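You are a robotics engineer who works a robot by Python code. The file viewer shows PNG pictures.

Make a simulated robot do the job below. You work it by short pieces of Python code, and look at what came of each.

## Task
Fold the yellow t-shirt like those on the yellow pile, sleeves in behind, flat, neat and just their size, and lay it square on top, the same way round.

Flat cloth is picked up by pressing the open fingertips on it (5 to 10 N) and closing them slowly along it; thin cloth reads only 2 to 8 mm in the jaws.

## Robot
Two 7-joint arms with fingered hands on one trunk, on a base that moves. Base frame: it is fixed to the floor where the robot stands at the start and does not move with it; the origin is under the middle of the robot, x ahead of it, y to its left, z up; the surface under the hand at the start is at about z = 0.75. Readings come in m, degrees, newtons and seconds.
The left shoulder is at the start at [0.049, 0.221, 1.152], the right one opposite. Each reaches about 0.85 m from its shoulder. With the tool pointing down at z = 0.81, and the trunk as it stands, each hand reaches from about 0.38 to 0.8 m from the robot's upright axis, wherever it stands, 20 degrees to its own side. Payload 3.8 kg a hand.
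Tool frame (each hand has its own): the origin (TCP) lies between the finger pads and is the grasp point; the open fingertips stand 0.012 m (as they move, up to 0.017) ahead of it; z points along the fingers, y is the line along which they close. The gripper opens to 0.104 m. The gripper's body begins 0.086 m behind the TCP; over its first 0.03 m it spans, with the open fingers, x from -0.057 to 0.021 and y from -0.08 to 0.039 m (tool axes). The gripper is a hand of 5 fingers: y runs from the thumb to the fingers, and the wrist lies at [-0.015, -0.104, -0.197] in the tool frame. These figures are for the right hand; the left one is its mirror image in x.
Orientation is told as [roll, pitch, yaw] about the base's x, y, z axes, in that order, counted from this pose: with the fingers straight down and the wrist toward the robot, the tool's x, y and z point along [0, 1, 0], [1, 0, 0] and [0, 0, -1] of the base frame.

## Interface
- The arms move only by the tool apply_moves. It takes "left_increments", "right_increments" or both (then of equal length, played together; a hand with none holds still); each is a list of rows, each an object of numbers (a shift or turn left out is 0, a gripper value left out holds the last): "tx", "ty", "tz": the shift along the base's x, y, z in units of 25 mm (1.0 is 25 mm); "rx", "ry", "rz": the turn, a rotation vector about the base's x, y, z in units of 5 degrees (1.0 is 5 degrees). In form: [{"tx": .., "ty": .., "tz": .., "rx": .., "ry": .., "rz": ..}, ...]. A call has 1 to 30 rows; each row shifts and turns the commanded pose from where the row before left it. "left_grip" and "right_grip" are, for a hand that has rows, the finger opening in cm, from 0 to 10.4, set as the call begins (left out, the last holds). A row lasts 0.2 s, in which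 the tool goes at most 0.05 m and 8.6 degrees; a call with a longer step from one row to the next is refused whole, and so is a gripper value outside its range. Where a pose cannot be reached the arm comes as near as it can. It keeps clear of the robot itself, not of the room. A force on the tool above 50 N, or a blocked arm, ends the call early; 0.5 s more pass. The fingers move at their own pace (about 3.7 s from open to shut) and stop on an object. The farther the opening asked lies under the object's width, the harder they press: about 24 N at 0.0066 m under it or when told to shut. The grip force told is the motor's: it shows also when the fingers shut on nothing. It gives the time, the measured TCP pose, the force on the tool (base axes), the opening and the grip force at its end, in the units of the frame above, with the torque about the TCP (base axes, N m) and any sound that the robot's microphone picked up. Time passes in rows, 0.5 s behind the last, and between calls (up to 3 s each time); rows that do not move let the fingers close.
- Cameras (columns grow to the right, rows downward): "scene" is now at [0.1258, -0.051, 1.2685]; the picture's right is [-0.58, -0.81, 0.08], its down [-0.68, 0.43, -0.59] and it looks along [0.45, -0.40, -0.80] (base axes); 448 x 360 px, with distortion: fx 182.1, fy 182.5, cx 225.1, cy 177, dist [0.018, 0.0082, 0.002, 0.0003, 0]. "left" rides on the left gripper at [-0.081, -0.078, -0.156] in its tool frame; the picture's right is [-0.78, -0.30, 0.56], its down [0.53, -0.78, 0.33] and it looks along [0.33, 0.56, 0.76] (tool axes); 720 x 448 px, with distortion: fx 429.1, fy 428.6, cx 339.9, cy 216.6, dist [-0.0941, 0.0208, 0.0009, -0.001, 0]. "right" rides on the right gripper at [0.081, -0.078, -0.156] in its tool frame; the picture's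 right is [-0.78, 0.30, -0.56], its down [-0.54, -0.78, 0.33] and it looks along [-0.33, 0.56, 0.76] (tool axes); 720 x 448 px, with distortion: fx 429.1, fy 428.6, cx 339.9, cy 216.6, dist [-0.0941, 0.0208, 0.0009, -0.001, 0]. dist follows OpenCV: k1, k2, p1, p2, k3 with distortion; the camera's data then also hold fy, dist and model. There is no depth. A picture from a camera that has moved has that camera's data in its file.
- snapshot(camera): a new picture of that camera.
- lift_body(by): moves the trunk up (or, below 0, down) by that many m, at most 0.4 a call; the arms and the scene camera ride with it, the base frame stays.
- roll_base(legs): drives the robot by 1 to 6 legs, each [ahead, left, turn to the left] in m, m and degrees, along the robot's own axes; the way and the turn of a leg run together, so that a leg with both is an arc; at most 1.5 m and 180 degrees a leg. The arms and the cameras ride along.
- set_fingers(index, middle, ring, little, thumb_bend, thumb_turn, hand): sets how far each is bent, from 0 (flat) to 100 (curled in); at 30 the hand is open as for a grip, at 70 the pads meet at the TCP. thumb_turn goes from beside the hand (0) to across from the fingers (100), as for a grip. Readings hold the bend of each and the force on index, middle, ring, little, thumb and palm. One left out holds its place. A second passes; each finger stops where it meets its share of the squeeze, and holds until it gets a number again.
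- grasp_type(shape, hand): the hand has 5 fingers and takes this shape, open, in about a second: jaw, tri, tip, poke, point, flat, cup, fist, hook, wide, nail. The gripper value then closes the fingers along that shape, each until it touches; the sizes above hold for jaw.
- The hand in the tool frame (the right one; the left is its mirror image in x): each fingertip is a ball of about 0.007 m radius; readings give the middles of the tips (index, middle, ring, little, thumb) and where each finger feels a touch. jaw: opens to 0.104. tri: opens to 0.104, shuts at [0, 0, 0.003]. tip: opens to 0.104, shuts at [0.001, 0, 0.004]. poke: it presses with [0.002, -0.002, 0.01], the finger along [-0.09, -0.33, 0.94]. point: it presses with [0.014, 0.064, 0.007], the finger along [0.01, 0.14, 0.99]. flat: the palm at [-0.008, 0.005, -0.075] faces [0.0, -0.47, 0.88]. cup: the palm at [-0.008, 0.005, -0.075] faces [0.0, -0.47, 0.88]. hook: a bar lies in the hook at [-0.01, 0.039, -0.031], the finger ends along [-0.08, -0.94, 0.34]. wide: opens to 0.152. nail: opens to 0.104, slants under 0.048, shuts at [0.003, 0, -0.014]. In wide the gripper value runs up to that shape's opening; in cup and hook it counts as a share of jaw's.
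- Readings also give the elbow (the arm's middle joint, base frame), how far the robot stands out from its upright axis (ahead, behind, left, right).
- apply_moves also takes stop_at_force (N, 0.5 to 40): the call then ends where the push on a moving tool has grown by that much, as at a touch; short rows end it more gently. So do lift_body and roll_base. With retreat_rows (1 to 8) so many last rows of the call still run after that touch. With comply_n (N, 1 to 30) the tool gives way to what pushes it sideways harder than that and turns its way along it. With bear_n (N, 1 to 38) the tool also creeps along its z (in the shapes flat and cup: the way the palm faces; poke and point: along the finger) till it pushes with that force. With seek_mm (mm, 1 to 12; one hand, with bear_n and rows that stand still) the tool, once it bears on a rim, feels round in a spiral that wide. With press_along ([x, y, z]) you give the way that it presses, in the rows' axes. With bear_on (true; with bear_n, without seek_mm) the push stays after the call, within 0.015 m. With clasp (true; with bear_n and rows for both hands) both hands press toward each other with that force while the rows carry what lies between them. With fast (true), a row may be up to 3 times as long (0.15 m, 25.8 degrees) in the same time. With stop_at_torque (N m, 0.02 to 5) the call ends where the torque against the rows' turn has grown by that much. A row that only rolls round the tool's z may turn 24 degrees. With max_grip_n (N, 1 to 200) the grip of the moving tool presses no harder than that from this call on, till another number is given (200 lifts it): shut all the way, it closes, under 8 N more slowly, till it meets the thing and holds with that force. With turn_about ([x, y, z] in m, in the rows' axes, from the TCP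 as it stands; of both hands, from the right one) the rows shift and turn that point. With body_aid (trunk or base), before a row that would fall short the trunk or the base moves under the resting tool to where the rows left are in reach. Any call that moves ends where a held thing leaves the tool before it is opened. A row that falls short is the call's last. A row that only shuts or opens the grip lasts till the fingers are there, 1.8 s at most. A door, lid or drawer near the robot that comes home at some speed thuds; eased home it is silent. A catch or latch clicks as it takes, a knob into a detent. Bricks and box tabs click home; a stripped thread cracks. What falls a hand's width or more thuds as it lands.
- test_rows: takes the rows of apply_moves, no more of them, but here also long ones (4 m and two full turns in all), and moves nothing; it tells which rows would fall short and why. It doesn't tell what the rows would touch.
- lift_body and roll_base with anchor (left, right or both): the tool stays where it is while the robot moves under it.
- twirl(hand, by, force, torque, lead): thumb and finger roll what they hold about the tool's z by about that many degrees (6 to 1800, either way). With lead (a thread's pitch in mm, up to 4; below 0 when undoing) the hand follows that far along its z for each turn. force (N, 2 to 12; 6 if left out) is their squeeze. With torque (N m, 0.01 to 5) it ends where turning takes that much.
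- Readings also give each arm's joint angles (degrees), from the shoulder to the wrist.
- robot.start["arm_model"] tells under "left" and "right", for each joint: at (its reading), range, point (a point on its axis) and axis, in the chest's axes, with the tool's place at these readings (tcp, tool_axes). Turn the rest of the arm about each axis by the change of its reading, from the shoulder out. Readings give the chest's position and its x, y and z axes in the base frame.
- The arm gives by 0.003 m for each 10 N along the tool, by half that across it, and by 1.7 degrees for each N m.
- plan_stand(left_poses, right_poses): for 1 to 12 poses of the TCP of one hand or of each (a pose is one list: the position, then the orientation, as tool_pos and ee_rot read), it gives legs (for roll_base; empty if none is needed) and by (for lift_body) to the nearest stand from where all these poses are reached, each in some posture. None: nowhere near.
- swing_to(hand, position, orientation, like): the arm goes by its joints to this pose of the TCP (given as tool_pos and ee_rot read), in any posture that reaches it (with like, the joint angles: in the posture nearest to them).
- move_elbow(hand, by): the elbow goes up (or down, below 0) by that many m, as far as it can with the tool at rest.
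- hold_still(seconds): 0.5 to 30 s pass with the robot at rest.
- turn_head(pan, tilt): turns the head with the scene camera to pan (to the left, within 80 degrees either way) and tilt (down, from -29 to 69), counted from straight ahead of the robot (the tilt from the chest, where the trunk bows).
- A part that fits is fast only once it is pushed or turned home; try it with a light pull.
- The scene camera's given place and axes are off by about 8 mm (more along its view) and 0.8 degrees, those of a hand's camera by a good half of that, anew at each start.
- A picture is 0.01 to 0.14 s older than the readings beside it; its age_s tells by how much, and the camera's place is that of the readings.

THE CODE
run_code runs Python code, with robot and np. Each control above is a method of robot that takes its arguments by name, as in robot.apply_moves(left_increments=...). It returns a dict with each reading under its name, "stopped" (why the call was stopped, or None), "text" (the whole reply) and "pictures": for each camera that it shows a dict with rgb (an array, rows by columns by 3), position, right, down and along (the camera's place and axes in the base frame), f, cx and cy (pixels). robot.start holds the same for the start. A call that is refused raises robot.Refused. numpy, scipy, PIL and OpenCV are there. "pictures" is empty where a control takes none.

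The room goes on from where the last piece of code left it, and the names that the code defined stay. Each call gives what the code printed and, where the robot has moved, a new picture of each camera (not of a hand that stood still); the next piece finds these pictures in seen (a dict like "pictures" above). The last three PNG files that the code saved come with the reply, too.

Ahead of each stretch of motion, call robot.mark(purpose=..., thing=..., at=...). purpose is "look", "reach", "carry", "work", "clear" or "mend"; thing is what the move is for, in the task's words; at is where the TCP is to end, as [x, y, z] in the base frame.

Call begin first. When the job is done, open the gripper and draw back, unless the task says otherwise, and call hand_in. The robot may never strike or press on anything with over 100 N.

Request:
begin()

```text
The code runs in /workdir/runs/start0.
time: 0.0
left_tool_pos: [0.5394, -0.0113, 1.0251]
left_ee_rot: [0.1, 0.6, -0.2]
left_force: [0.0, 0.0, 0.0]
left_torque: [0.0, 0.0, 0.0]
left_opening: 0.1037
left_grasp_force: 0.1
left_shape: jaw
left_bend: [30.0, 30.0, 30.0, 30.0, 30.0, 97.0]
left_finger forces: [0.0, 0.0, 0.0, 0.0, 0.0, 0.0]
left_fingertips: [[-0.0064, 0.058, 0.0028], [0.0102, 0.0591, 0.0038], [0.028, 0.0603, 0.0004], [0.0433, 0.0575, -0.0187], [0.0009, -0.0596, 0.0021]]
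left_joint angles: [88.5, 20.3, -68.1, 98.5, 48.3, -97.3, 66.7]
left_elbow: [0.3302, 0.297, 1.117]
right_tool_pos: [0.3237, -0.4036, 1.0548]
right_ee_rot: [-0.4, -0.1, -0.2]
right_force: [0.0, 0.0, 0.0]
right_torque: [0.0, 0.0, 0.0]
right_opening: 0.1037
right_grasp_force: 0.1
right_shape: jaw
right_bend: [30.0, 30.0, 30.0, 30.0, 30.0, 97.0]
right_finger forces: [0.0, 0.0, 0.0, 0.1, 0.0, 0.0]
right_fingertips: [[0.0059, 0.0584, 0.0026], [-0.0112, 0.0583, 0.0042], [-0.0276, 0.0594, -0.0006], [-0.0432, 0.0567, -0.0194], [-0.0002, -0.059, 0.002]]
right_joint angles: [59.5, 141.4, -47.0, 138.4, 116.2, -41.9, 7.8]
right_elbow: [-0.1069, -0.4202, 1.3009]
trunk travel left (down, up): [-0.23, 0.227]
robot x, y, heading: [0.0013, -0.0023, -0.2]
stands out: [0.62, 0.32, 0.37, 0.49]
chest position: [0.0094, -0.0002, 1.157]
chest axes: [[0.9908, 0.0, -0.1356], [0.0, 1.0, 0.0001], [0.1356, -0.0001, 0.9908]]
head pan, tilt: [-36.0, 47.1]
at 0 s; pictures: scene, right, left
```

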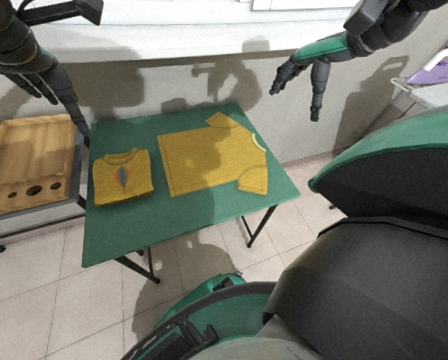

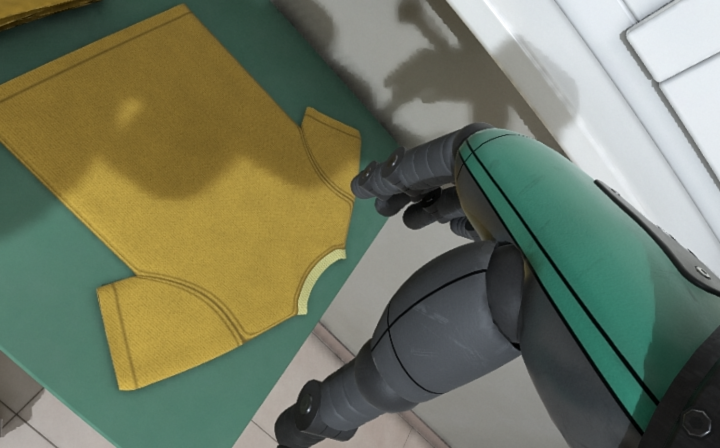

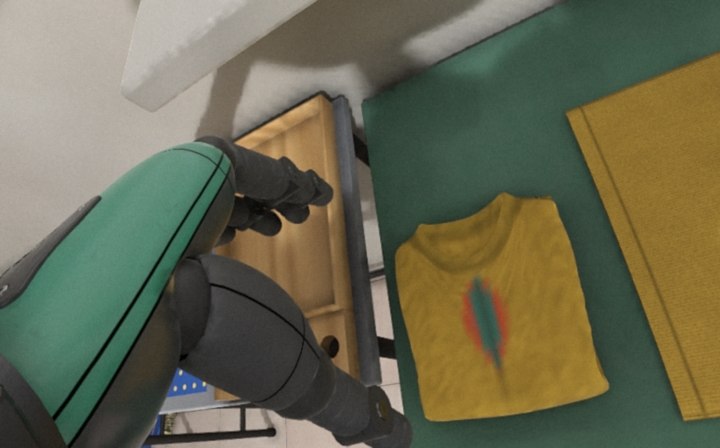

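```python
import numpy as np, cv2
from PIL import Image
print(robot.start.keys())
P=robot.start['pictures']
for k,v in P.items():
    print(k,{a:(b if a!='rgb' else b.shape) for a,b in v.items()})
print(robot.start['arm_model'])
for k in P:
    im=Image.fromarray(P[k]['rgb'])
    s=3 if k=='scene' else 2
    im.resize((im.width*s,im.height*s),Image.LANCZOS).save(f's0_{k}.png')
```

```text
dict_keys(['stopped', 'text', 'time', 'left_tool_pos', 'left_ee_rot', 'left_force', 'left_torque', 'left_opening', 'left_grasp_force', 'left_shape', 'left_bend', 'left_finger forces', 'left_fingertips', 'left_joint angles', 'left_elbow', 'right_tool_pos', 'right_ee_rot', 'right_force', 'right_torque', 'right_opening', 'right_grasp_force', 'right_shape', 'right_bend', 'right_finger forces', 'right_fingertips', 'right_joint angles', 'right_elbow', 'trunk travel left (down, up)', 'robot x, y, heading', 'stands out', 'chest position', 'chest axes', 'head pan, tilt', 'pictures', 'arm_model'])
scene {'position': array([ 0.1258, -0.051 ,  1.2685]), 'right': array([-0.5827, -0.8088,  0.0797]), 'down': array([-0.6795,  0.431 , -0.5937]), 'along': array([ 0.4459, -0.4001, -0.8007]), 'f': 182.1, 'cx': 225.1, 'cy': 177.0, 'fy': 182.5, 'dist': array([0.018 , 0.0082, 0.002 , 0.0003, 0.    ]), 'model': 'radial', 'age_s': 0.055, 'rgb': (360, 448, 3)}
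right {'position': array([ 0.2462, -0.3212,  1.2102]), 'right': array([ 0.2919, -0.773 ,  0.5633]), 'down': array([-0.7782, -0.5342, -0.33  ]), 'along': array([ 0.5561, -0.342 , -0.7575]), 'f': 429.1, 'cx': 339.9, 'cy': 216.6, 'fy': 428.6, 'dist': array([-0.0941,  0.0208,  0.0009, -0.001 ,  0.    ]), 'model': 'radial', 'age_s': 0.052, 'rgb': (448, 720, 3)}
left {'position': array([ 0.4635, -0.0915,  1.1808]), 'right': array([-0.3051, -0.7737, -0.5553]), 'down': array([-0.7775,  0.539 , -0.3238]), 'along': array([ 0.5499,  0.3329, -0.766 ]), 'f': 429.1, 'cx': 339.9, 'cy': 216.6, 'fy': 428.6, 'dist': array([-0.0941,  0.0208,  0.0009, -0.001 ,  0.    ]), 'model': 'radial', 'age_s': 0.021, 'rgb': (448, 720, 3)}
{'left': {'at': [88.48, 20.3, -68.14, 98.55, 48.3, -97.35, 66.71], 'range': [[-66.0, 170.0], [-23.0, 147.0], [-147.0, 147.0], [2.0, 144.0], [-164.0, 164.0], [-115.0, 115.0], [-172.0, 172.0]], 'point': [[0.0398, 0.1522, 0.0002], [0.0398, 0.2212, 0.0002], [0.1219, 0.2516, -0.002], [0.3234, 0.2968, 0.0037], [0.372, 0.2074, 0.0428], [0.4141, 0.0039, 0.1238], [0.4525, 0.0038, 0.0844]], 'axis': [[0.0, -1.0, 0.0001], [0.0264, 0.0001, 0.9997], [-0.9375, -0.347, 0.0248], [0.1046, -0.3492, -0.9312], [-0.1888, 0.9123, -0.3634], [-0.6594, -0.392, -0.6416], [-0.6976, 0.0008, 0.7165]], 'slides': [False, False, False, False, False, False, False], 'tcp': [0.5426, -0.0112, -0.0588], 'tool_axes': [[0.0033, 1.0, 0.0021], [0.992, -0.0035, 0.126], [0.126, 0.0017, -0.992]]}, 'right': {'at': [59.45, 141.44, -46.99, 138.35, 116.2, -41.9, 7.75], 'range': [[-66.0, 170.0], [-23.0, 147.0], [-147.0, 147.0], [2.0, 144.0], [-164.0, 164.0], [-115.0, 115.0], [-172.0, 172.0]], 'point': [[0.0398, -0.152, 0.0002], [0.0398, -0.221, 0.0003], [-0.0193, -0.2756, 0.0351], [-0.1351, -0.4199, 0.1268], [-0.0276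, -0.4358, 0.1362], [0.1942, -0.4167, 0.1227], [0.233, -0.4171, 0.0838]], 'axis': [[0.0, -1.0, 0.0001], [-0.5081, -0.0001, -0.8613], [-0.6735, -0.6233, 0.3974], [0.0053, 0.5335, 0.8458], [0.9945, 0.0858, -0.0603], [0.0916, -0.9905, 0.1023], [0.7061, -0.0078, -0.708]], 'slides': [False, False, False, False, False, False, False], 'tcp': [0.3249, -0.4035, -0.0583], 'tool_axes': [[0.0039, 1.0, -0.0071], [0.9904, -0.0029, 0.1378], [0.1378, -0.0076, -0.9904]]}}
at 0 s; pictures: s0_scene.png, s0_right.png, s0_left.png
```

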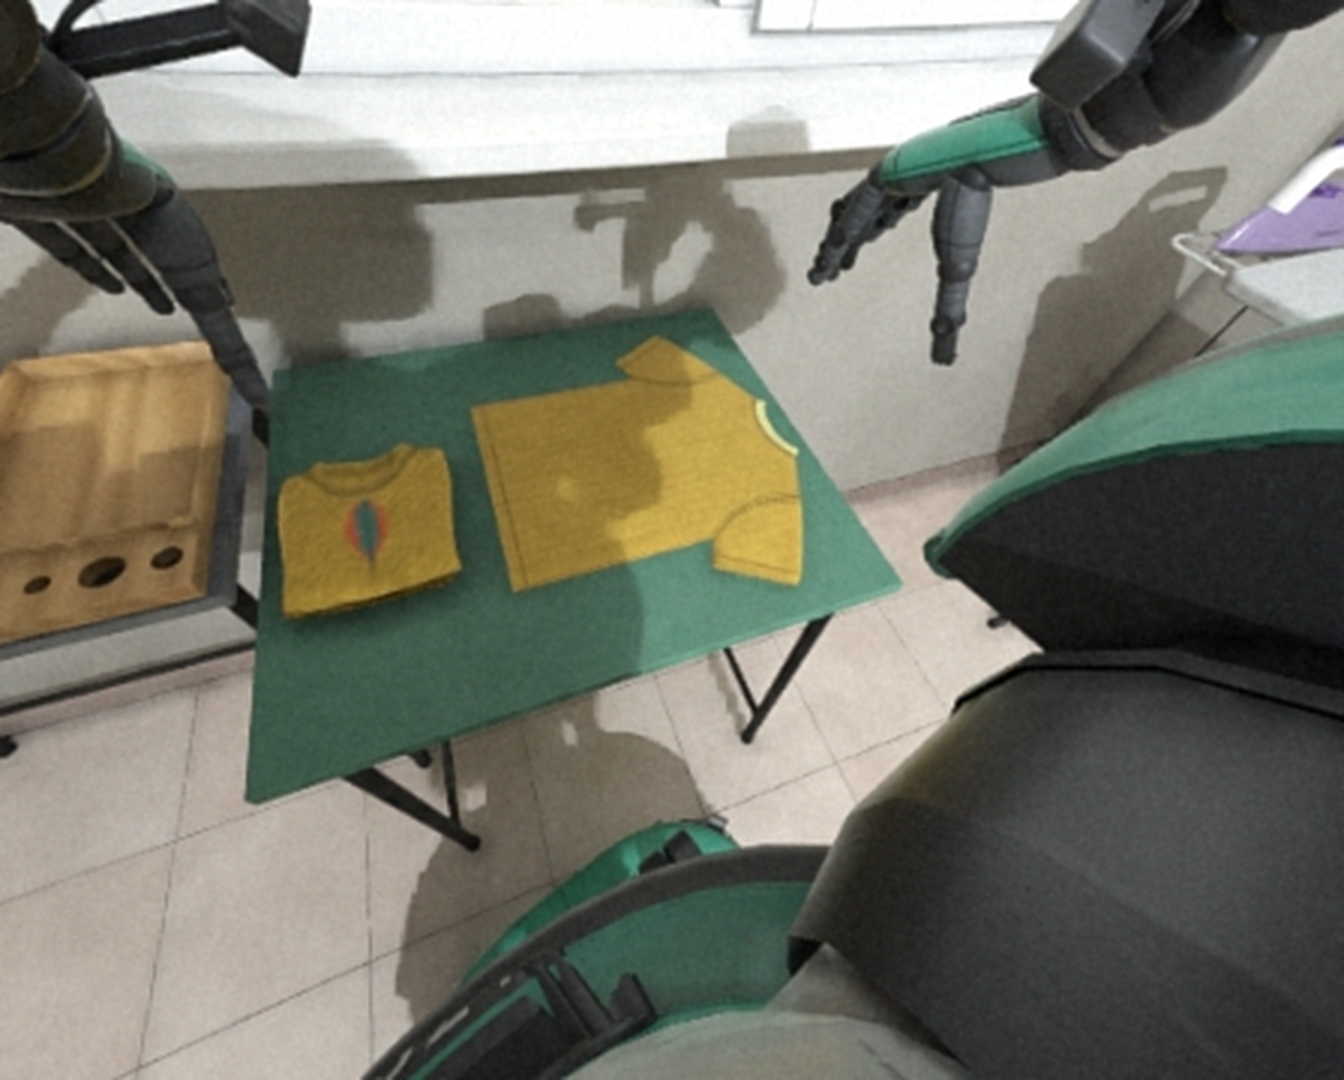

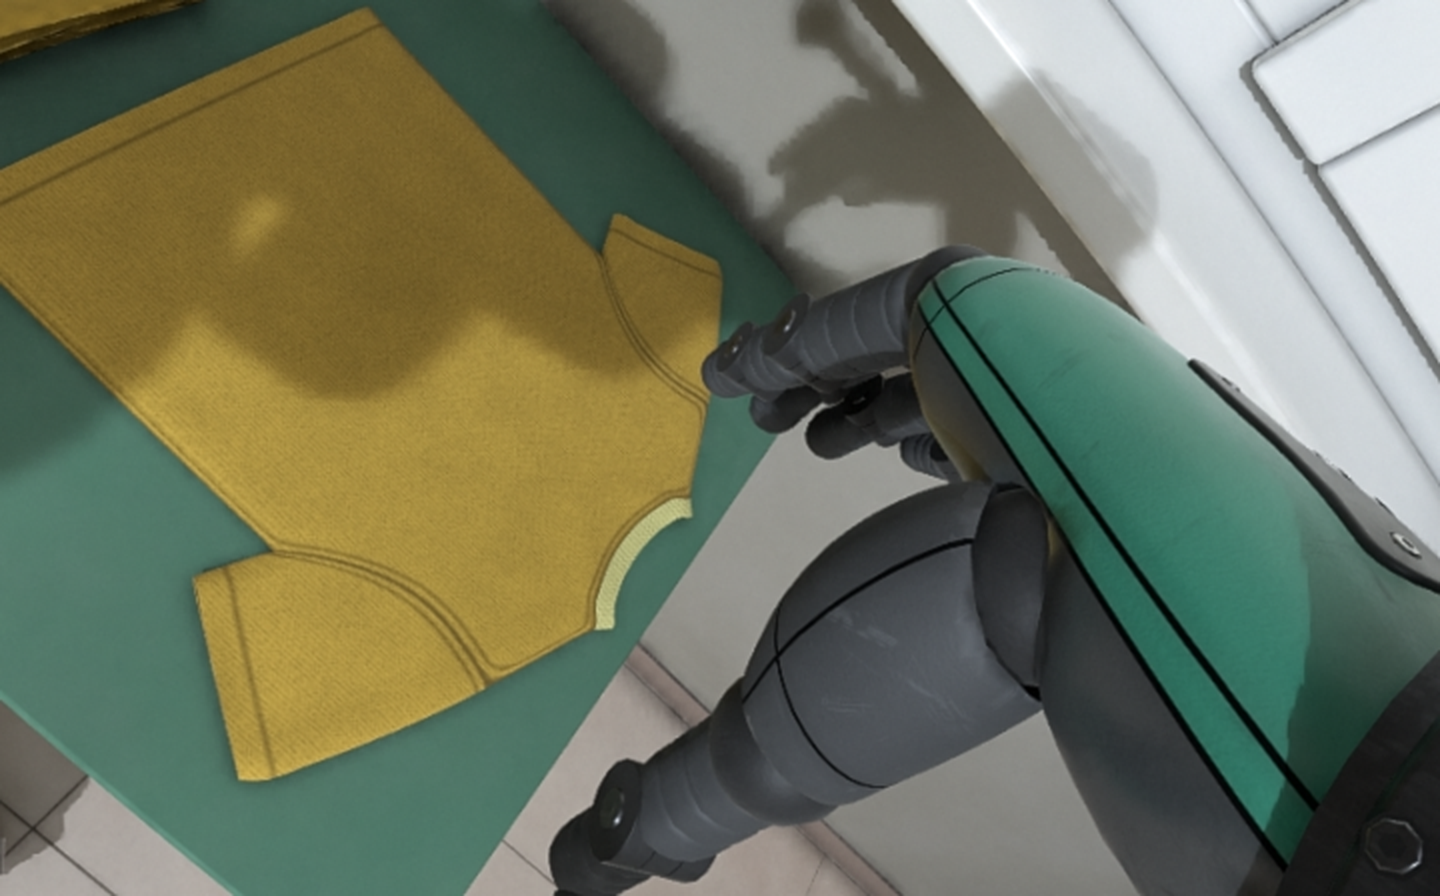

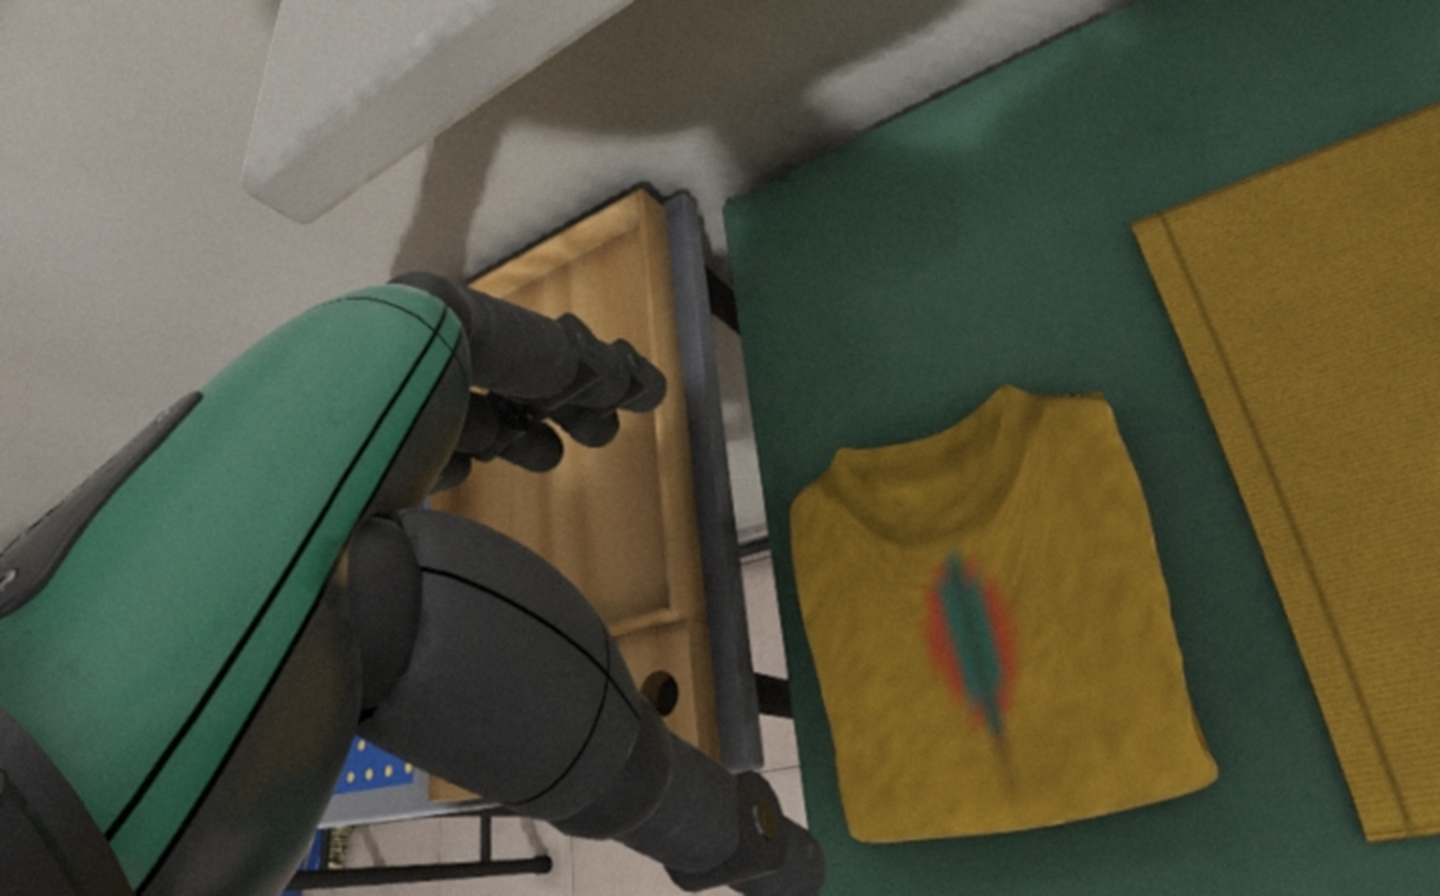

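```python
def proj(c,Pw):
    Pw=np.asarray(Pw,float); d=Pw-c['position']
    x=d@c['right']; y=d@c['down']; z=d@c['along']
    x=x/z; y=y/z
    k1,k2,p1,p2,k3=c['dist']; r2=x*x+y*y
    f=1+k1*r2+k2*r2*r2+k3*r2**3
    xd=x*f+2*p1*x*y+p2*(r2+2*x*x); yd=y*f+p1*(r2+2*y*y)+2*p2*x*y
    u=c['f']*xd+c['cx']; v=c['fy']*yd+c['cy']
    bad=(z<=0.01)|(r2>4)
    return np.stack([np.where(bad,-1e4,u),np.where(bad,-1e4,v)],-1)
def ray(c,uv):
    K=np.array([[c['f'],0,c['cx']],[0,c['fy'],c['cy']],[0,0,1]])
    p=cv2.undistortPointsIter(np.array(uv,float).reshape(-1,1,2),K,np.array(c['dist'],float),None,None,(3,50,1e-9)).reshape(-1,2)
    d=p[:,:1]*c['right']+p[:,1:]*c['down']+c['along']
    return d/np.linalg.norm(d,axis=1,keepdims=True)
def bp(c,uv,z):
    d=ray(c,uv); t=(z-c['position'][2])/d[:,2]
    return c['position']+d*t[:,None]
def tri(cs,uvs):
    A=np.zeros((3,3));b=np.zeros(3);L=[]
    for c,uv in zip(cs,uvs):
        d=ray(c,[uv])[0];M=np.eye(3)-np.outer(d,d);A+=M;b+=M@c['position'];L.append((M,c['position']))
    p=np.linalg.solve(A,b)
    return p,[float(np.linalg.norm(M@(p-o))) for M,o in L]
def ortho(c,z=0.75,xr=(0.1,0.9),yr=(-0.75,0.3),res=0.001,grid=True):
    xs=np.arange(xr[1],xr[0],-res); ys=np.arange(yr[1],yr[0],-res)
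    X,Y=np.meshgrid(xs,ys,indexing='ij')
    uv=proj(c,np.stack([X,Y,np.full_like(X,z)],-1)).astype(np.float32)
    im=cv2.remap(c['rgb'],uv[...,0],uv[...,1],cv2.INTER_CUBIC)
    im=np.ascontiguousarray(im)
    if grid:
        ov=im.copy()
        for x in np.arange(np.ceil(xr[0]*20)/20,xr[1],0.05):
            r=int(round((xr[1]-x)/res)); cv2.line(ov,(0,r),(im.shape[1],r),(255,255,255),1); cv2.putText(im,f'{x:.2f}',(2,r-2),0,0.4,(255,0,0),1);cv2.putText(ov,f'{x:.2f}',(2,r-2),0,0.4,(255,0,0),1)
        for y in np.arange(np.ceil(yr[0]*20)/20,yr[1],0.05):
            q=int(round((yr[1]-y)/res)); cv2.line(ov,(q,0),(q,im.shape[0]),(255,255,255),1); cv2.putText(im,f'{y:.2f}',(q+2,12),0,0.4,(255,0,0),1);cv2.putText(ov,f'{y:.2f}',(q+2,12),0,0.4,(255,0,0),1)
        im=cv2.addWeighted(im,0.75,ov,0.25,0)
    return im
def save(im,n): Image.fromarray(im).save(n)
S0=P
for k in P: save(ortho(P[k]),f'o_{k}.png')
# triangulate some
print(tri([P['scene'],P['right']],[(472/3,408/3),(369/2,8/2)]))
print(tri([P['scene'],P['left']],[(472/3,408/3),(1132/2,226/2)]))
print(tri([P['right'],P['left']],[(369/2,8/2),(1132/2,226/2)]))
print(tri([P['scene'],P['left']],[(514/3,591/3),(1368/2,840/2)]))
print(tri([P['scene'],P['right']],[(799/3,585/3),(241/2,780/2)]))
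print(tri([P['scene'],P['right']],[(714/3,568/3),(193/2,578/2)]))
```

```text
(array([ 0.72517589, -0.19532606,  0.75703019]), [0.0009999044473174888, 0.0009999044473172425])
(array([ 0.69978672, -0.18623301,  0.77716176]), [0.0032428091358693203, 0.0032428091358693697])
(array([ 0.71734097, -0.1921529 ,  0.75814309]), [0.00696577749090537, 0.006965777490905546])
(array([ 0.43036516, -0.11245603,  0.77066666]), [0.002796113084374637, 0.002796113084374632])
(array([ 0.27537158, -0.38004943,  0.75708361]), [0.0009170267416632372, 0.0009170267416632356])
(array([ 0.34593011, -0.31426394,  0.7552808 ]), [0.00033655525705769045, 0.00033655525705774607])
at 0 s; pictures: o_scene.png, o_right.png, o_left.png
```

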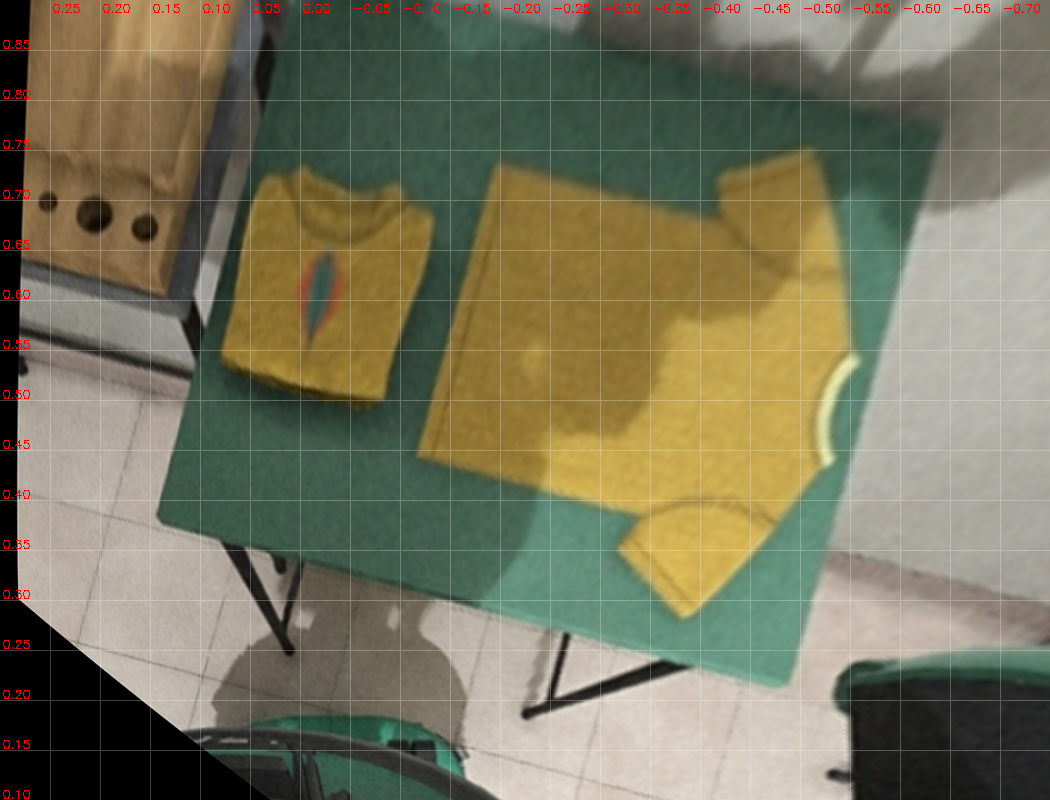

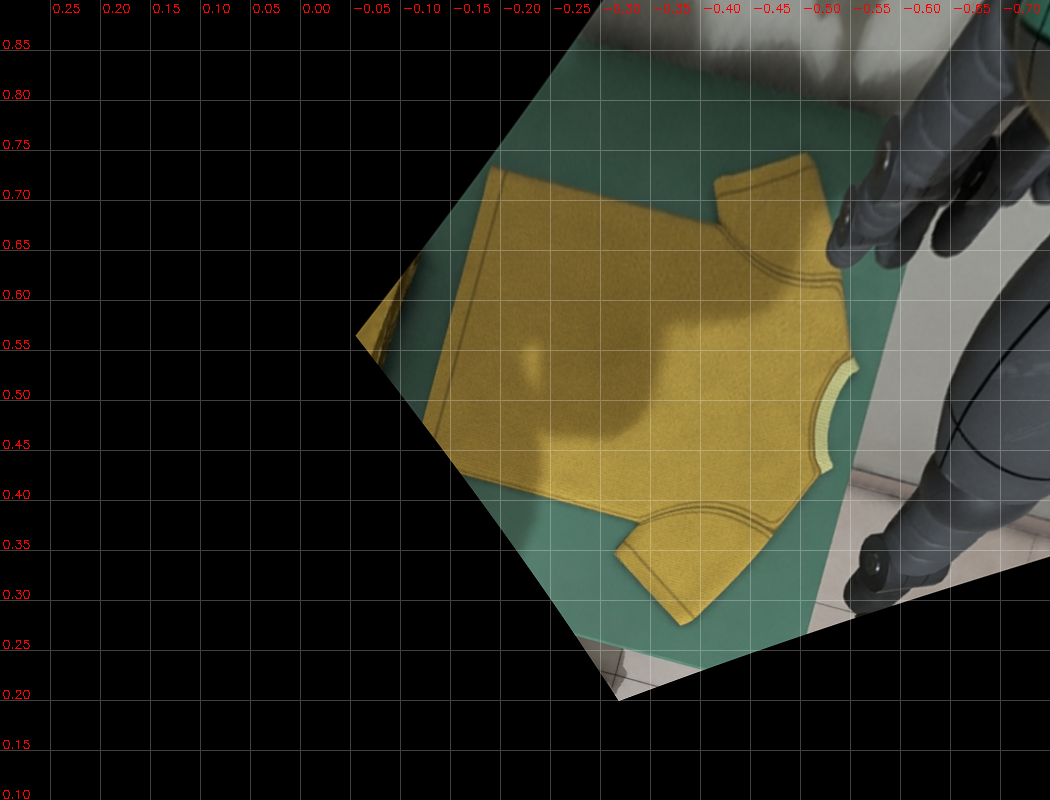

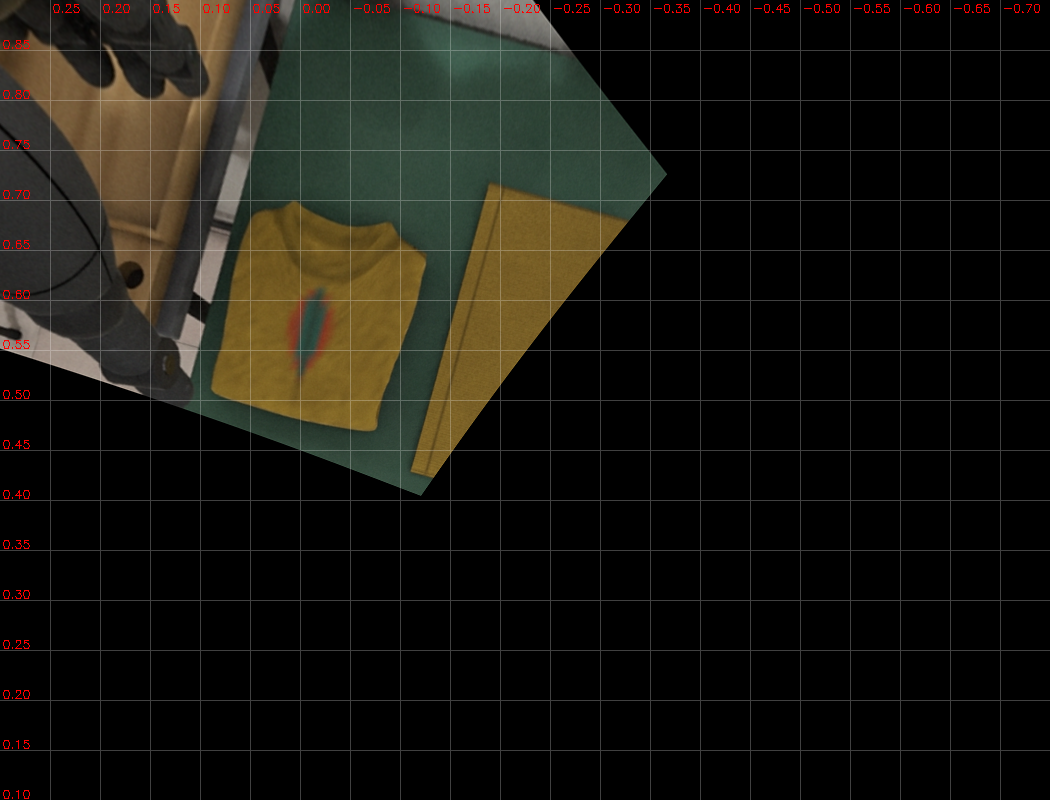

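```python
def crop(c,x0,y0,x1,y1,s,name,gain=1.0):
    a=np.clip(c['rgb'][y0:y1,x0:x1].astype(float)*gain,0,255).astype(np.uint8)
    im=cv2.resize(a,None,fx=s,fy=s,interpolation=cv2.INTER_CUBIC); save(im,name)
# average several snapshots to cut noise
def avg(cam,n=6):
    L=[robot.snapshot(camera=cam) for _ in range(n)]
    L=[l['pictures'][cam] for l in L]
    c=dict(L[-1]); c['rgb']=np.mean([l['rgb'].astype(float) for l in L],0).round().astype(np.uint8); return c
A0={k:avg(k,4) for k in ['scene','left','right']}
crop(A0['scene'],80,130,180,220,10,'c1.png',1.4)
crop(A0['left'],380,170,640,440,4,'c2.png',1.8)
crop(A0['right'],0,0,140,60,8,'c3.png',1.8)
```

```text
at 0 s; pictures: c1.png, c2.png, c3.png
```

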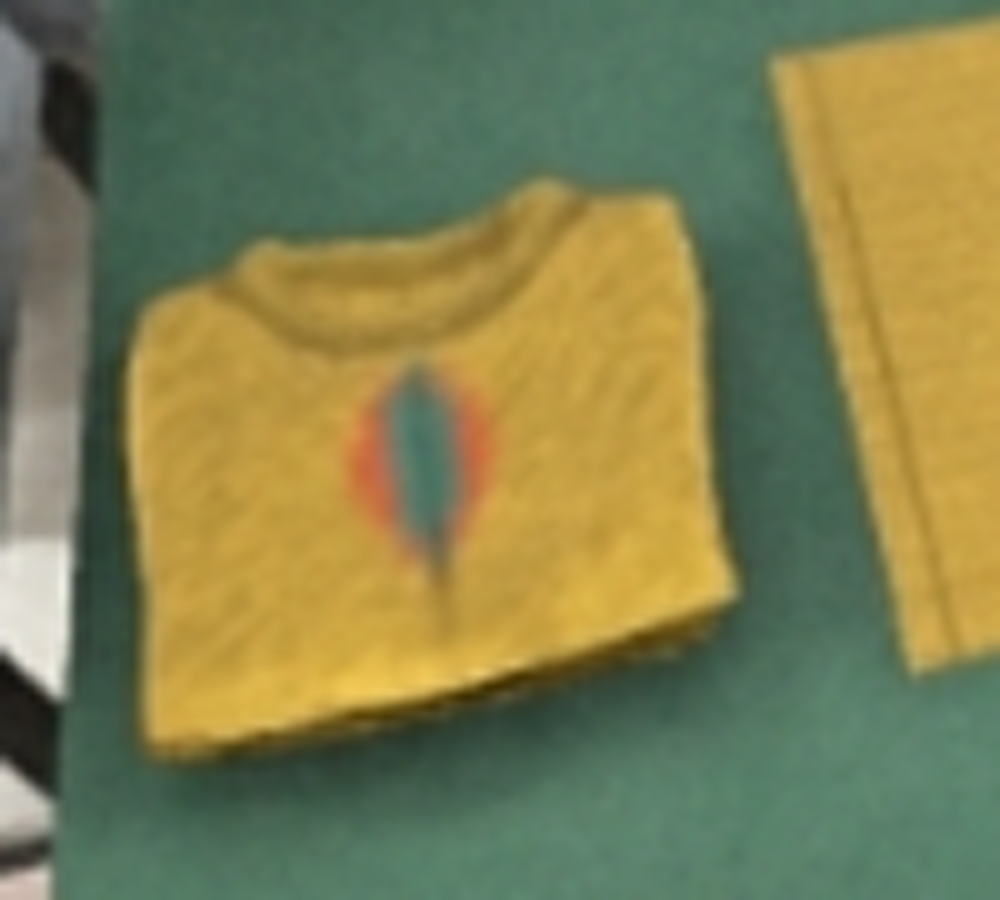

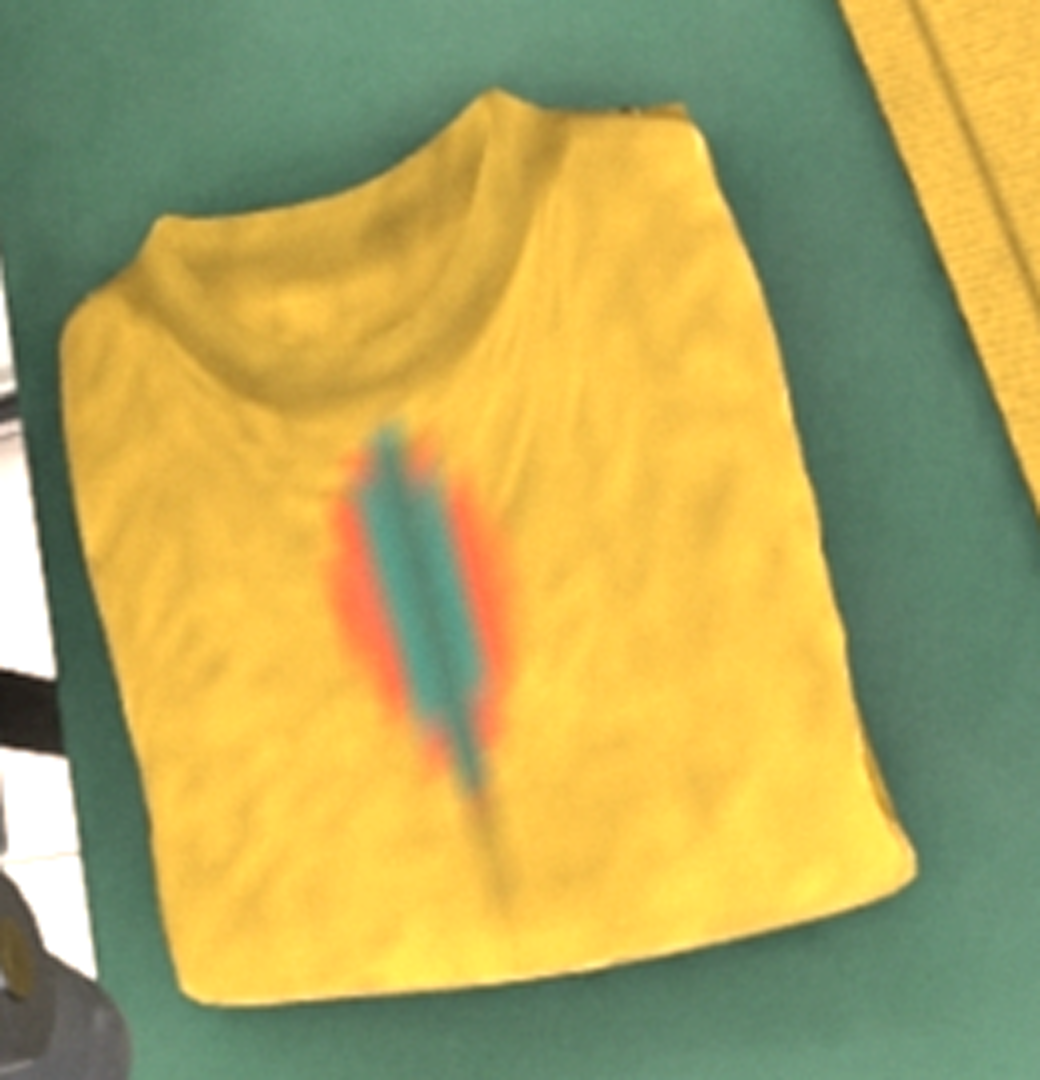

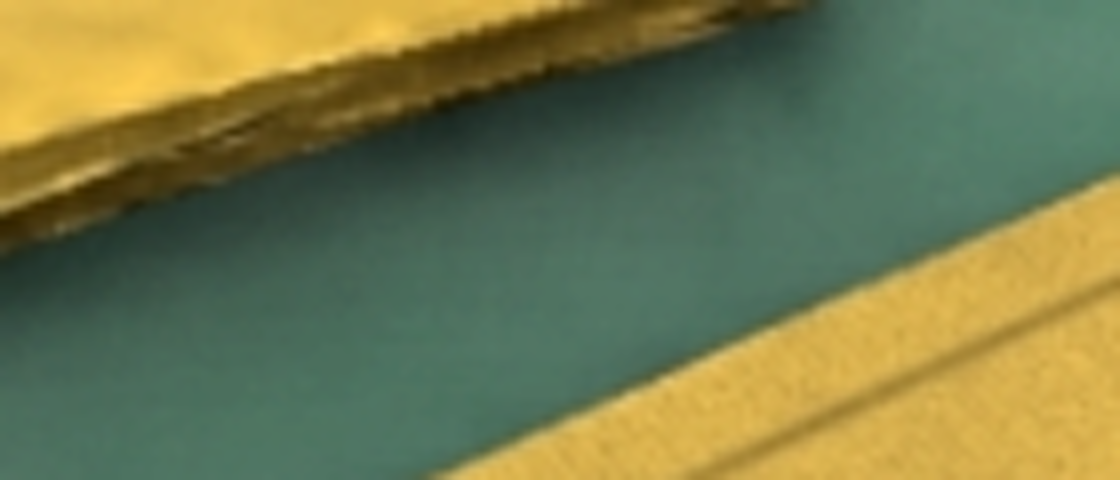

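```python
from scipy.optimize import least_squares
from scipy.spatial.transform import Rotation as Rot
def adj(c,p):
    R=Rot.from_rotvec(p[3:6]).as_matrix(); d=dict(c)
    d['position']=c['position']+p[:3]
    for k in ['right','down','along']: d[k]=R@c[k]
    return d
def q(x,y,s,x0=0,y0=0): return (x0+(x+0.5)/s-0.5,y0+(y+0.5)/s-0.5)
obs={
 'hemF':({'scene':q(772,58,10,80,130),'right':q(369,8,2),'left':q(1132,226,2)},'c'),
 'hemN':({'scene':q(912,675,10,80,130),'left':q(1368,840,2)},'c'),
 'slNt':({'scene':q(799,585,3),'right':q(241,780,2)},'c'),
 'slNb':({'scene':q(714,568,3),'right':q(193,578,2)},'c'),
 'slFb':({'scene':q(616,362,3),'right':q(615,213,2)},'c'),
 'slFt':({'scene':q(658,336,3),'right':q(720,264,2)},'c'),
 'apF':({'scene':q(630,379,3),'right':q(602,256,2)},'c'),
 'apN':({'scene':q(716,540,3),'right':q(273,550,2)},'c'),
 'coF':({'scene':q(764,401,3),'right':q(691,516,2)},'c'),
 'coN':({'scene':q(797,452,3),'right':q(613,629,2)},'c'),
 'tFL':({'scene':q(273,371,3),'left':q(725,200,2)},'t'),
 'pcL':({'scene':q(255,243,10,80,130),'left':q(160,216,4,380,170)},'f'),
 'pcR':({'scene':q(548,178,10,80,130),'left':q(497,89,4,380,170)},'f'),
 'pTR':({'scene':q(675,200,10,80,130),'left':q(695,122,4,380,170)},'f'),
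 'pBR':({'scene':q(737,593,10,80,130),'left':q(915,872,4,380,170)},'f'),
 'pBL':({'scene':q(148,745,10,80,130),'left':q(188,998,4,380,170)},'f'),
 'pl1':({'scene':q(416,365,10,80,130),'left':q(387,428,4,380,170)},'f'),
 'pl2':({'scene':q(438,565,10,80,130),'left':q(473,790,4,380,170)},'f'),
}
names=list(obs); cams=['scene','left','right']
x0=np.zeros(18+1+3*len(names)); x0[18]=0.75
for i,n in enumerate(names): x0[19+3*i:22+3*i]=bp(A0['scene'],[obs[n][0]['scene']],0.76)[0]
def res(x):
    r=[]
    C={k:adj(A0[k],x[6*j:6*j+6]) for j,k in enumerate(cams)}
    for j,k in enumerate(cams):
        sp,sr=(0.006,0.5) if k=='scene' else (0.004,0.4)
        r+=list(x[6*j:6*j+3]/sp)+list(x[6*j+3:6*j+6]/np.radians(sr))
    r.append((x[18]-0.75)/0.005)
    for i,n in enumerate(names):
        p=x[19+3*i:22+3*i]
        for k,uv in obs[n][0].items(): r+=list((proj(C[k],p)-uv)/(0.5 if k=='scene' else 0.8))
        if obs[n][1]=='c': r.append((p[2]-x[18]-0.002)/0.0005)
        if obs[n][1]=='t': r.append((p[2]-x[18])/0.0005)
    return np.array(r)
s=least_squares(res,x0); print(s.cost, s.x[18]); print(s.x[:18].reshape(3,6).round(4))
pts={n:s.x[19+3*i:22+3*i] for i,n in enumerate(names)}
C0={k:adj(A0[k],s.x[6*j:6*j+6]) for j,k in enumerate(cams)}
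d=pts['hemF']-pts['hemN']; print('hem',np.linalg.norm(d),np.degrees(np.arctan2(d[1],d[0])))
ax=(pts['hemF']+pts['hemN']-pts['coF']-pts['coN'])/2; print('axis',np.linalg.norm(ax),np.degrees(np.arctan2(ax[1],ax[0]))-90)
th=np.arctan2(ax[1],ax[0])-np.pi/2
U=np.array([np.cos(th),np.sin(th),0]);V=np.array([-np.sin(th),np.cos(th),0])
for n,p in pts.items(): print(n,p.round(4),'uv',round(p@U,4),round(p@V,4))
for n,uv in dict(tNL=q(247,796,3),tNR=q(902,583,3),tFR=q(712,309,3)).items():
    p=bp(C0['scene'],[uv],s.x[18])[0]; print(n,p.round(4),round(p@U,4),round(p@V,4))
```

```text
12.468493417526558 0.7519904034939097
[[-0.0032  0.0022  0.0001  0.0018  0.0041 -0.0042]
 [ 0.003  -0.0022  0.002  -0.0039 -0.0035  0.0037]
 [-0.0016  0.0012 -0.0033  0.0016  0.0038  0.0018]]
hem 0.297178376251807 -15.187991316885556
axis 0.3988184745635218 -14.8936830886894
hemF [ 0.7209 -0.1922  0.754 ] uv 0.7461 -0.0005
hemN [ 0.4341 -0.1143  0.754 ] uv 0.4489 0.0011
slNt [ 0.2714 -0.3781  0.754 ] uv 0.3595 -0.2957
slNb [ 0.3418 -0.312   0.754 ] uv 0.4105 -0.2137
slFb [ 0.7071 -0.4102  0.7541] uv 0.7888 -0.2147
slFt [ 0.7329 -0.5032  0.754 ] uv 0.8376 -0.2979
apF [ 0.6651 -0.415   0.7539] uv 0.7494 -0.2302
apN [ 0.3717 -0.3366  0.754 ] uv 0.4457 -0.2298
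coF [ 0.5239 -0.5513  0.754 ] uv 0.648 -0.3982
coN [ 0.4261 -0.526   0.7539] uv 0.547 -0.3989
tFL [ 0.9246 -0.005   0.7519] uv 0.8948 0.2328
pcL [ 0.6864 -0.0044  0.7845] uv 0.6645 0.1721
pcR [ 0.664  -0.0941  0.7879] uv 0.6659 0.0797
pTR [ 0.6293 -0.1262  0.7903] uv 0.6406 0.0398
pBR [ 0.4751 -0.0797  0.7783] uv 0.4796 0.0451
pBL [0.5096 0.071  0.7849] uv 0.4742 0.1996
pl1 [ 0.604  -0.0307  0.7876] uv 0.5916 0.1256
pl2 [ 0.5234 -0.0107  0.7895] uv 0.5086 0.1242
tNL [0.381  0.1432 0.752 ] 0.3314 0.2363
tNR [ 0.2085 -0.4825  0.752 ] 0.3255 -0.4127
tFR [ 0.752  -0.6324  0.752 ] 0.8892 -0.4179
at 0 s; pictures: none, as the robot has not moved
```

```python
ZT=0.752
def W(u,v,z): return U*u+V*v+np.array([0,0,z])
def UV(p): p=np.asarray(p); return np.stack([p@U,p@V,p[...,2]],-1)
def omap(c,z=0.754,ur=(0.3,0.92),vr=(-0.45,0.27),res=0.0006,gain=1.0,step=0.05,marks=()):
    us=np.arange(ur[1],ur[0],-res); vs=np.arange(vr[1],vr[0],-res)
    X,Y=np.meshgrid(us,vs,indexing='ij')
    Pw=X[...,None]*U+Y[...,None]*V+np.array([0,0,z])
    uv=proj(c,Pw).astype(np.float32)
    im=cv2.remap(c['rgb'],uv[...,0],uv[...,1],cv2.INTER_CUBIC)
    im=np.clip(im.astype(float)*gain,0,255).astype(np.uint8)
    if step:
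        ov=im.copy()
        for x in np.arange(np.ceil(ur[0]/step)*step,ur[1],step):
            r=int(round((ur[1]-x)/res)); cv2.line(ov,(0,r),(im.shape[1],r),(255,255,255),1)
            for a in (im,ov): cv2.putText(a,f'{x:.2f}',(2,r-2),0,0.45,(255,60,255),1)
        for y in np.arange(np.ceil(vr[0]/step)*step,vr[1],step):
            qq=int(round((vr[1]-y)/res)); cv2.line(ov,(qq,0),(qq,im.shape[0]),(255,255,255),1)
            for a in (im,ov): cv2.putText(a,f'{y:.2f}',(qq+2,12),0,0.45,(255,60,255),1)
        im=cv2.addWeighted(im,0.75,ov,0.25,0)
    for m in marks: cv2.circle(im,(int(round((vr[1]-m[1])/res)),int(round((ur[1]-m[0])/res))),4,(255,0,0),1)
    return im
save(omap(C0['right'],gain=1.3),'m1.png')
save(omap(C0['left'],z=0.786,ur=(0.44,0.70),vr=(0.0,0.26),res=0.0003,gain=1.6,step=0.02),'m2.png')
save(omap(C0['scene'],z=0.786,ur=(0.44,0.70),vr=(0.0,0.26),res=0.0003,gain=1.3,step=0.02),'m3.png')
```

```text
at 0 s; pictures: m1.png, m2.png, m3.png
```

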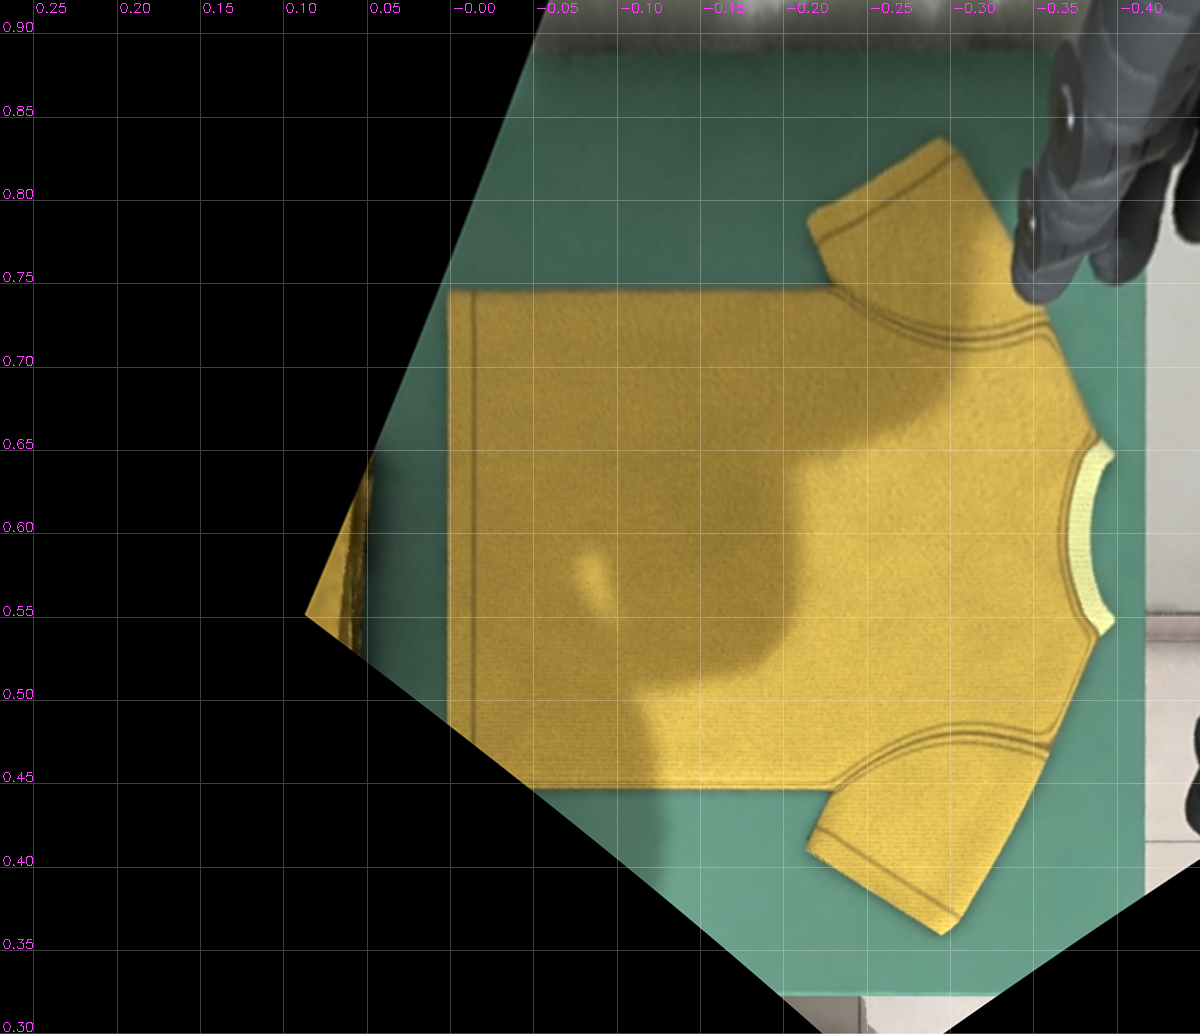

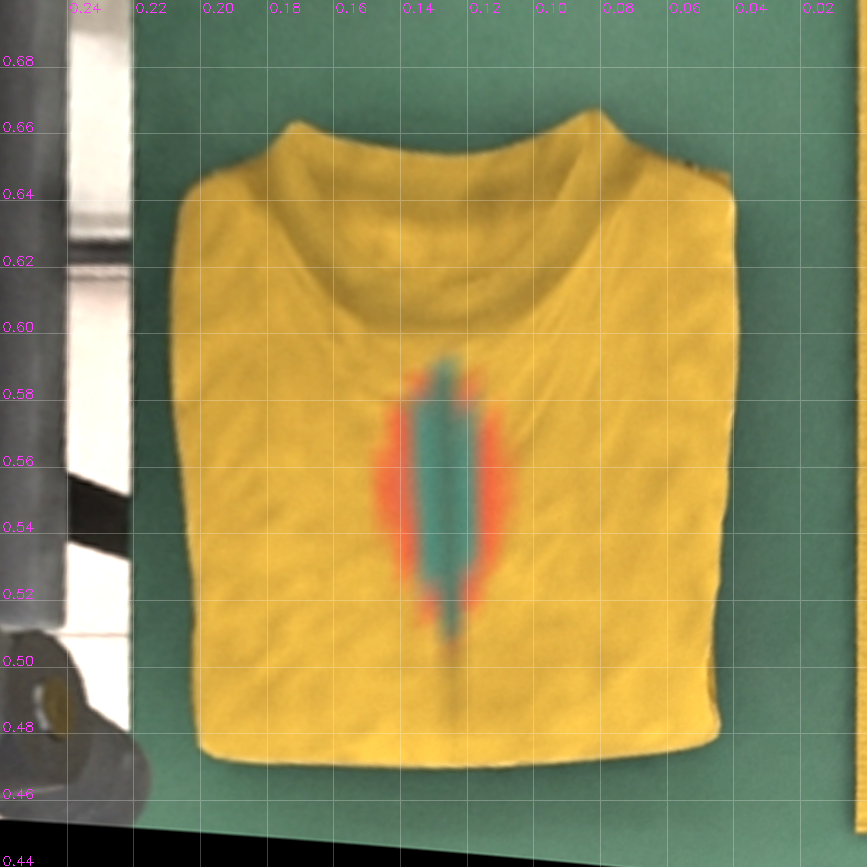

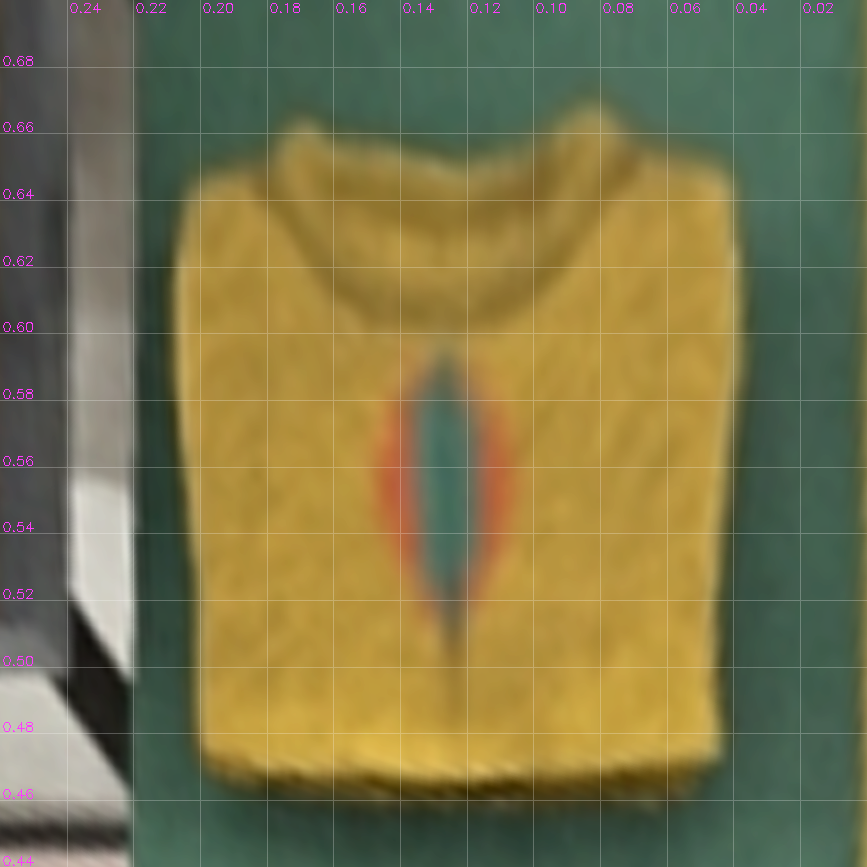

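```python
def uzline(c,uv):
    d=ray(c,[uv])[0]; o=c['position']; return np.array([o@U,o[2]]),np.array([d@U,d[2]])
def inter(a,b):
    t=np.linalg.solve(np.stack([a[1],-b[1]],1),b[0]-a[0]); return a[0]+t[0]*a[1]
for su in [q(300,186,3),q(600,169,3),q(850,151,3)]:
    for lu in [q(303,222,2),q(630,3,2)]:
        print('low edge',inter(uzline(C0['scene'],su),uzline(C0['left'],lu)))
print('r',inter(uzline(C0['right'],q(860,3,2)),uzline(C0['left'],q(630,3,2))))
print('base front', [ (UV(bp(C0['scene'],[q(680,822,3)],z)[0])).round(3) for z in (0.1,0.2,0.3)])
for n,uv in dict(legL=q(474,848,3),legR=q(748,742,3),legLb=q(424,762,3)).items(): print(n,UV(bp(C0['scene'],[uv],0.0)[0]).round(3))
for n,uv in dict(iron_board=q(1175,240,3),ib2=q(1230,290,3),foot=q(992,622,3)).items(): print(n,[UV(bp(C0['scene'],[uv],z)[0]).round(3) for z in (0,0.8,0.9)])
import inspect
print([m for m in dir(robot) if not m.startswith('_')])
crop(A0['scene'],0,0,448,360,3,'c1.png',1.0)
```

```text
low edge [0.70304973 1.04423385]
low edge [0.69275698 1.04827127]
low edge [0.70165914 1.04507844]
low edge [0.69145288 1.04907659]
low edge [0.70131325 1.04528852]
low edge [0.69112846 1.04927693]
r [0.74789278 1.01422334]
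base front [array([ 0.26 , -0.174,  0.1  ]), array([ 0.249, -0.161,  0.2  ]), array([ 0.238, -0.147,  0.3  ])]
legL [0.373 0.208 0.   ]
legR [ 0.366 -0.392  0.   ]
legLb [0.568 0.281 0.   ]
iron_board [array([ 1.961, -3.693,  0.   ]), array([ 0.807, -1.374,  0.8  ]), array([ 0.663, -1.084,  0.9  ])]
ib2 [array([ 1.504, -3.512,  0.   ]), array([ 0.638, -1.307,  0.8  ]), array([ 0.53 , -1.032,  0.9  ])]
foot [array([ 0.427, -1.156,  0.   ]), array([ 0.24 , -0.437,  0.8  ]), array([ 0.217, -0.347,  0.9  ])]
['Refused', 'start']
at 0 s; pictures: c1.png
```

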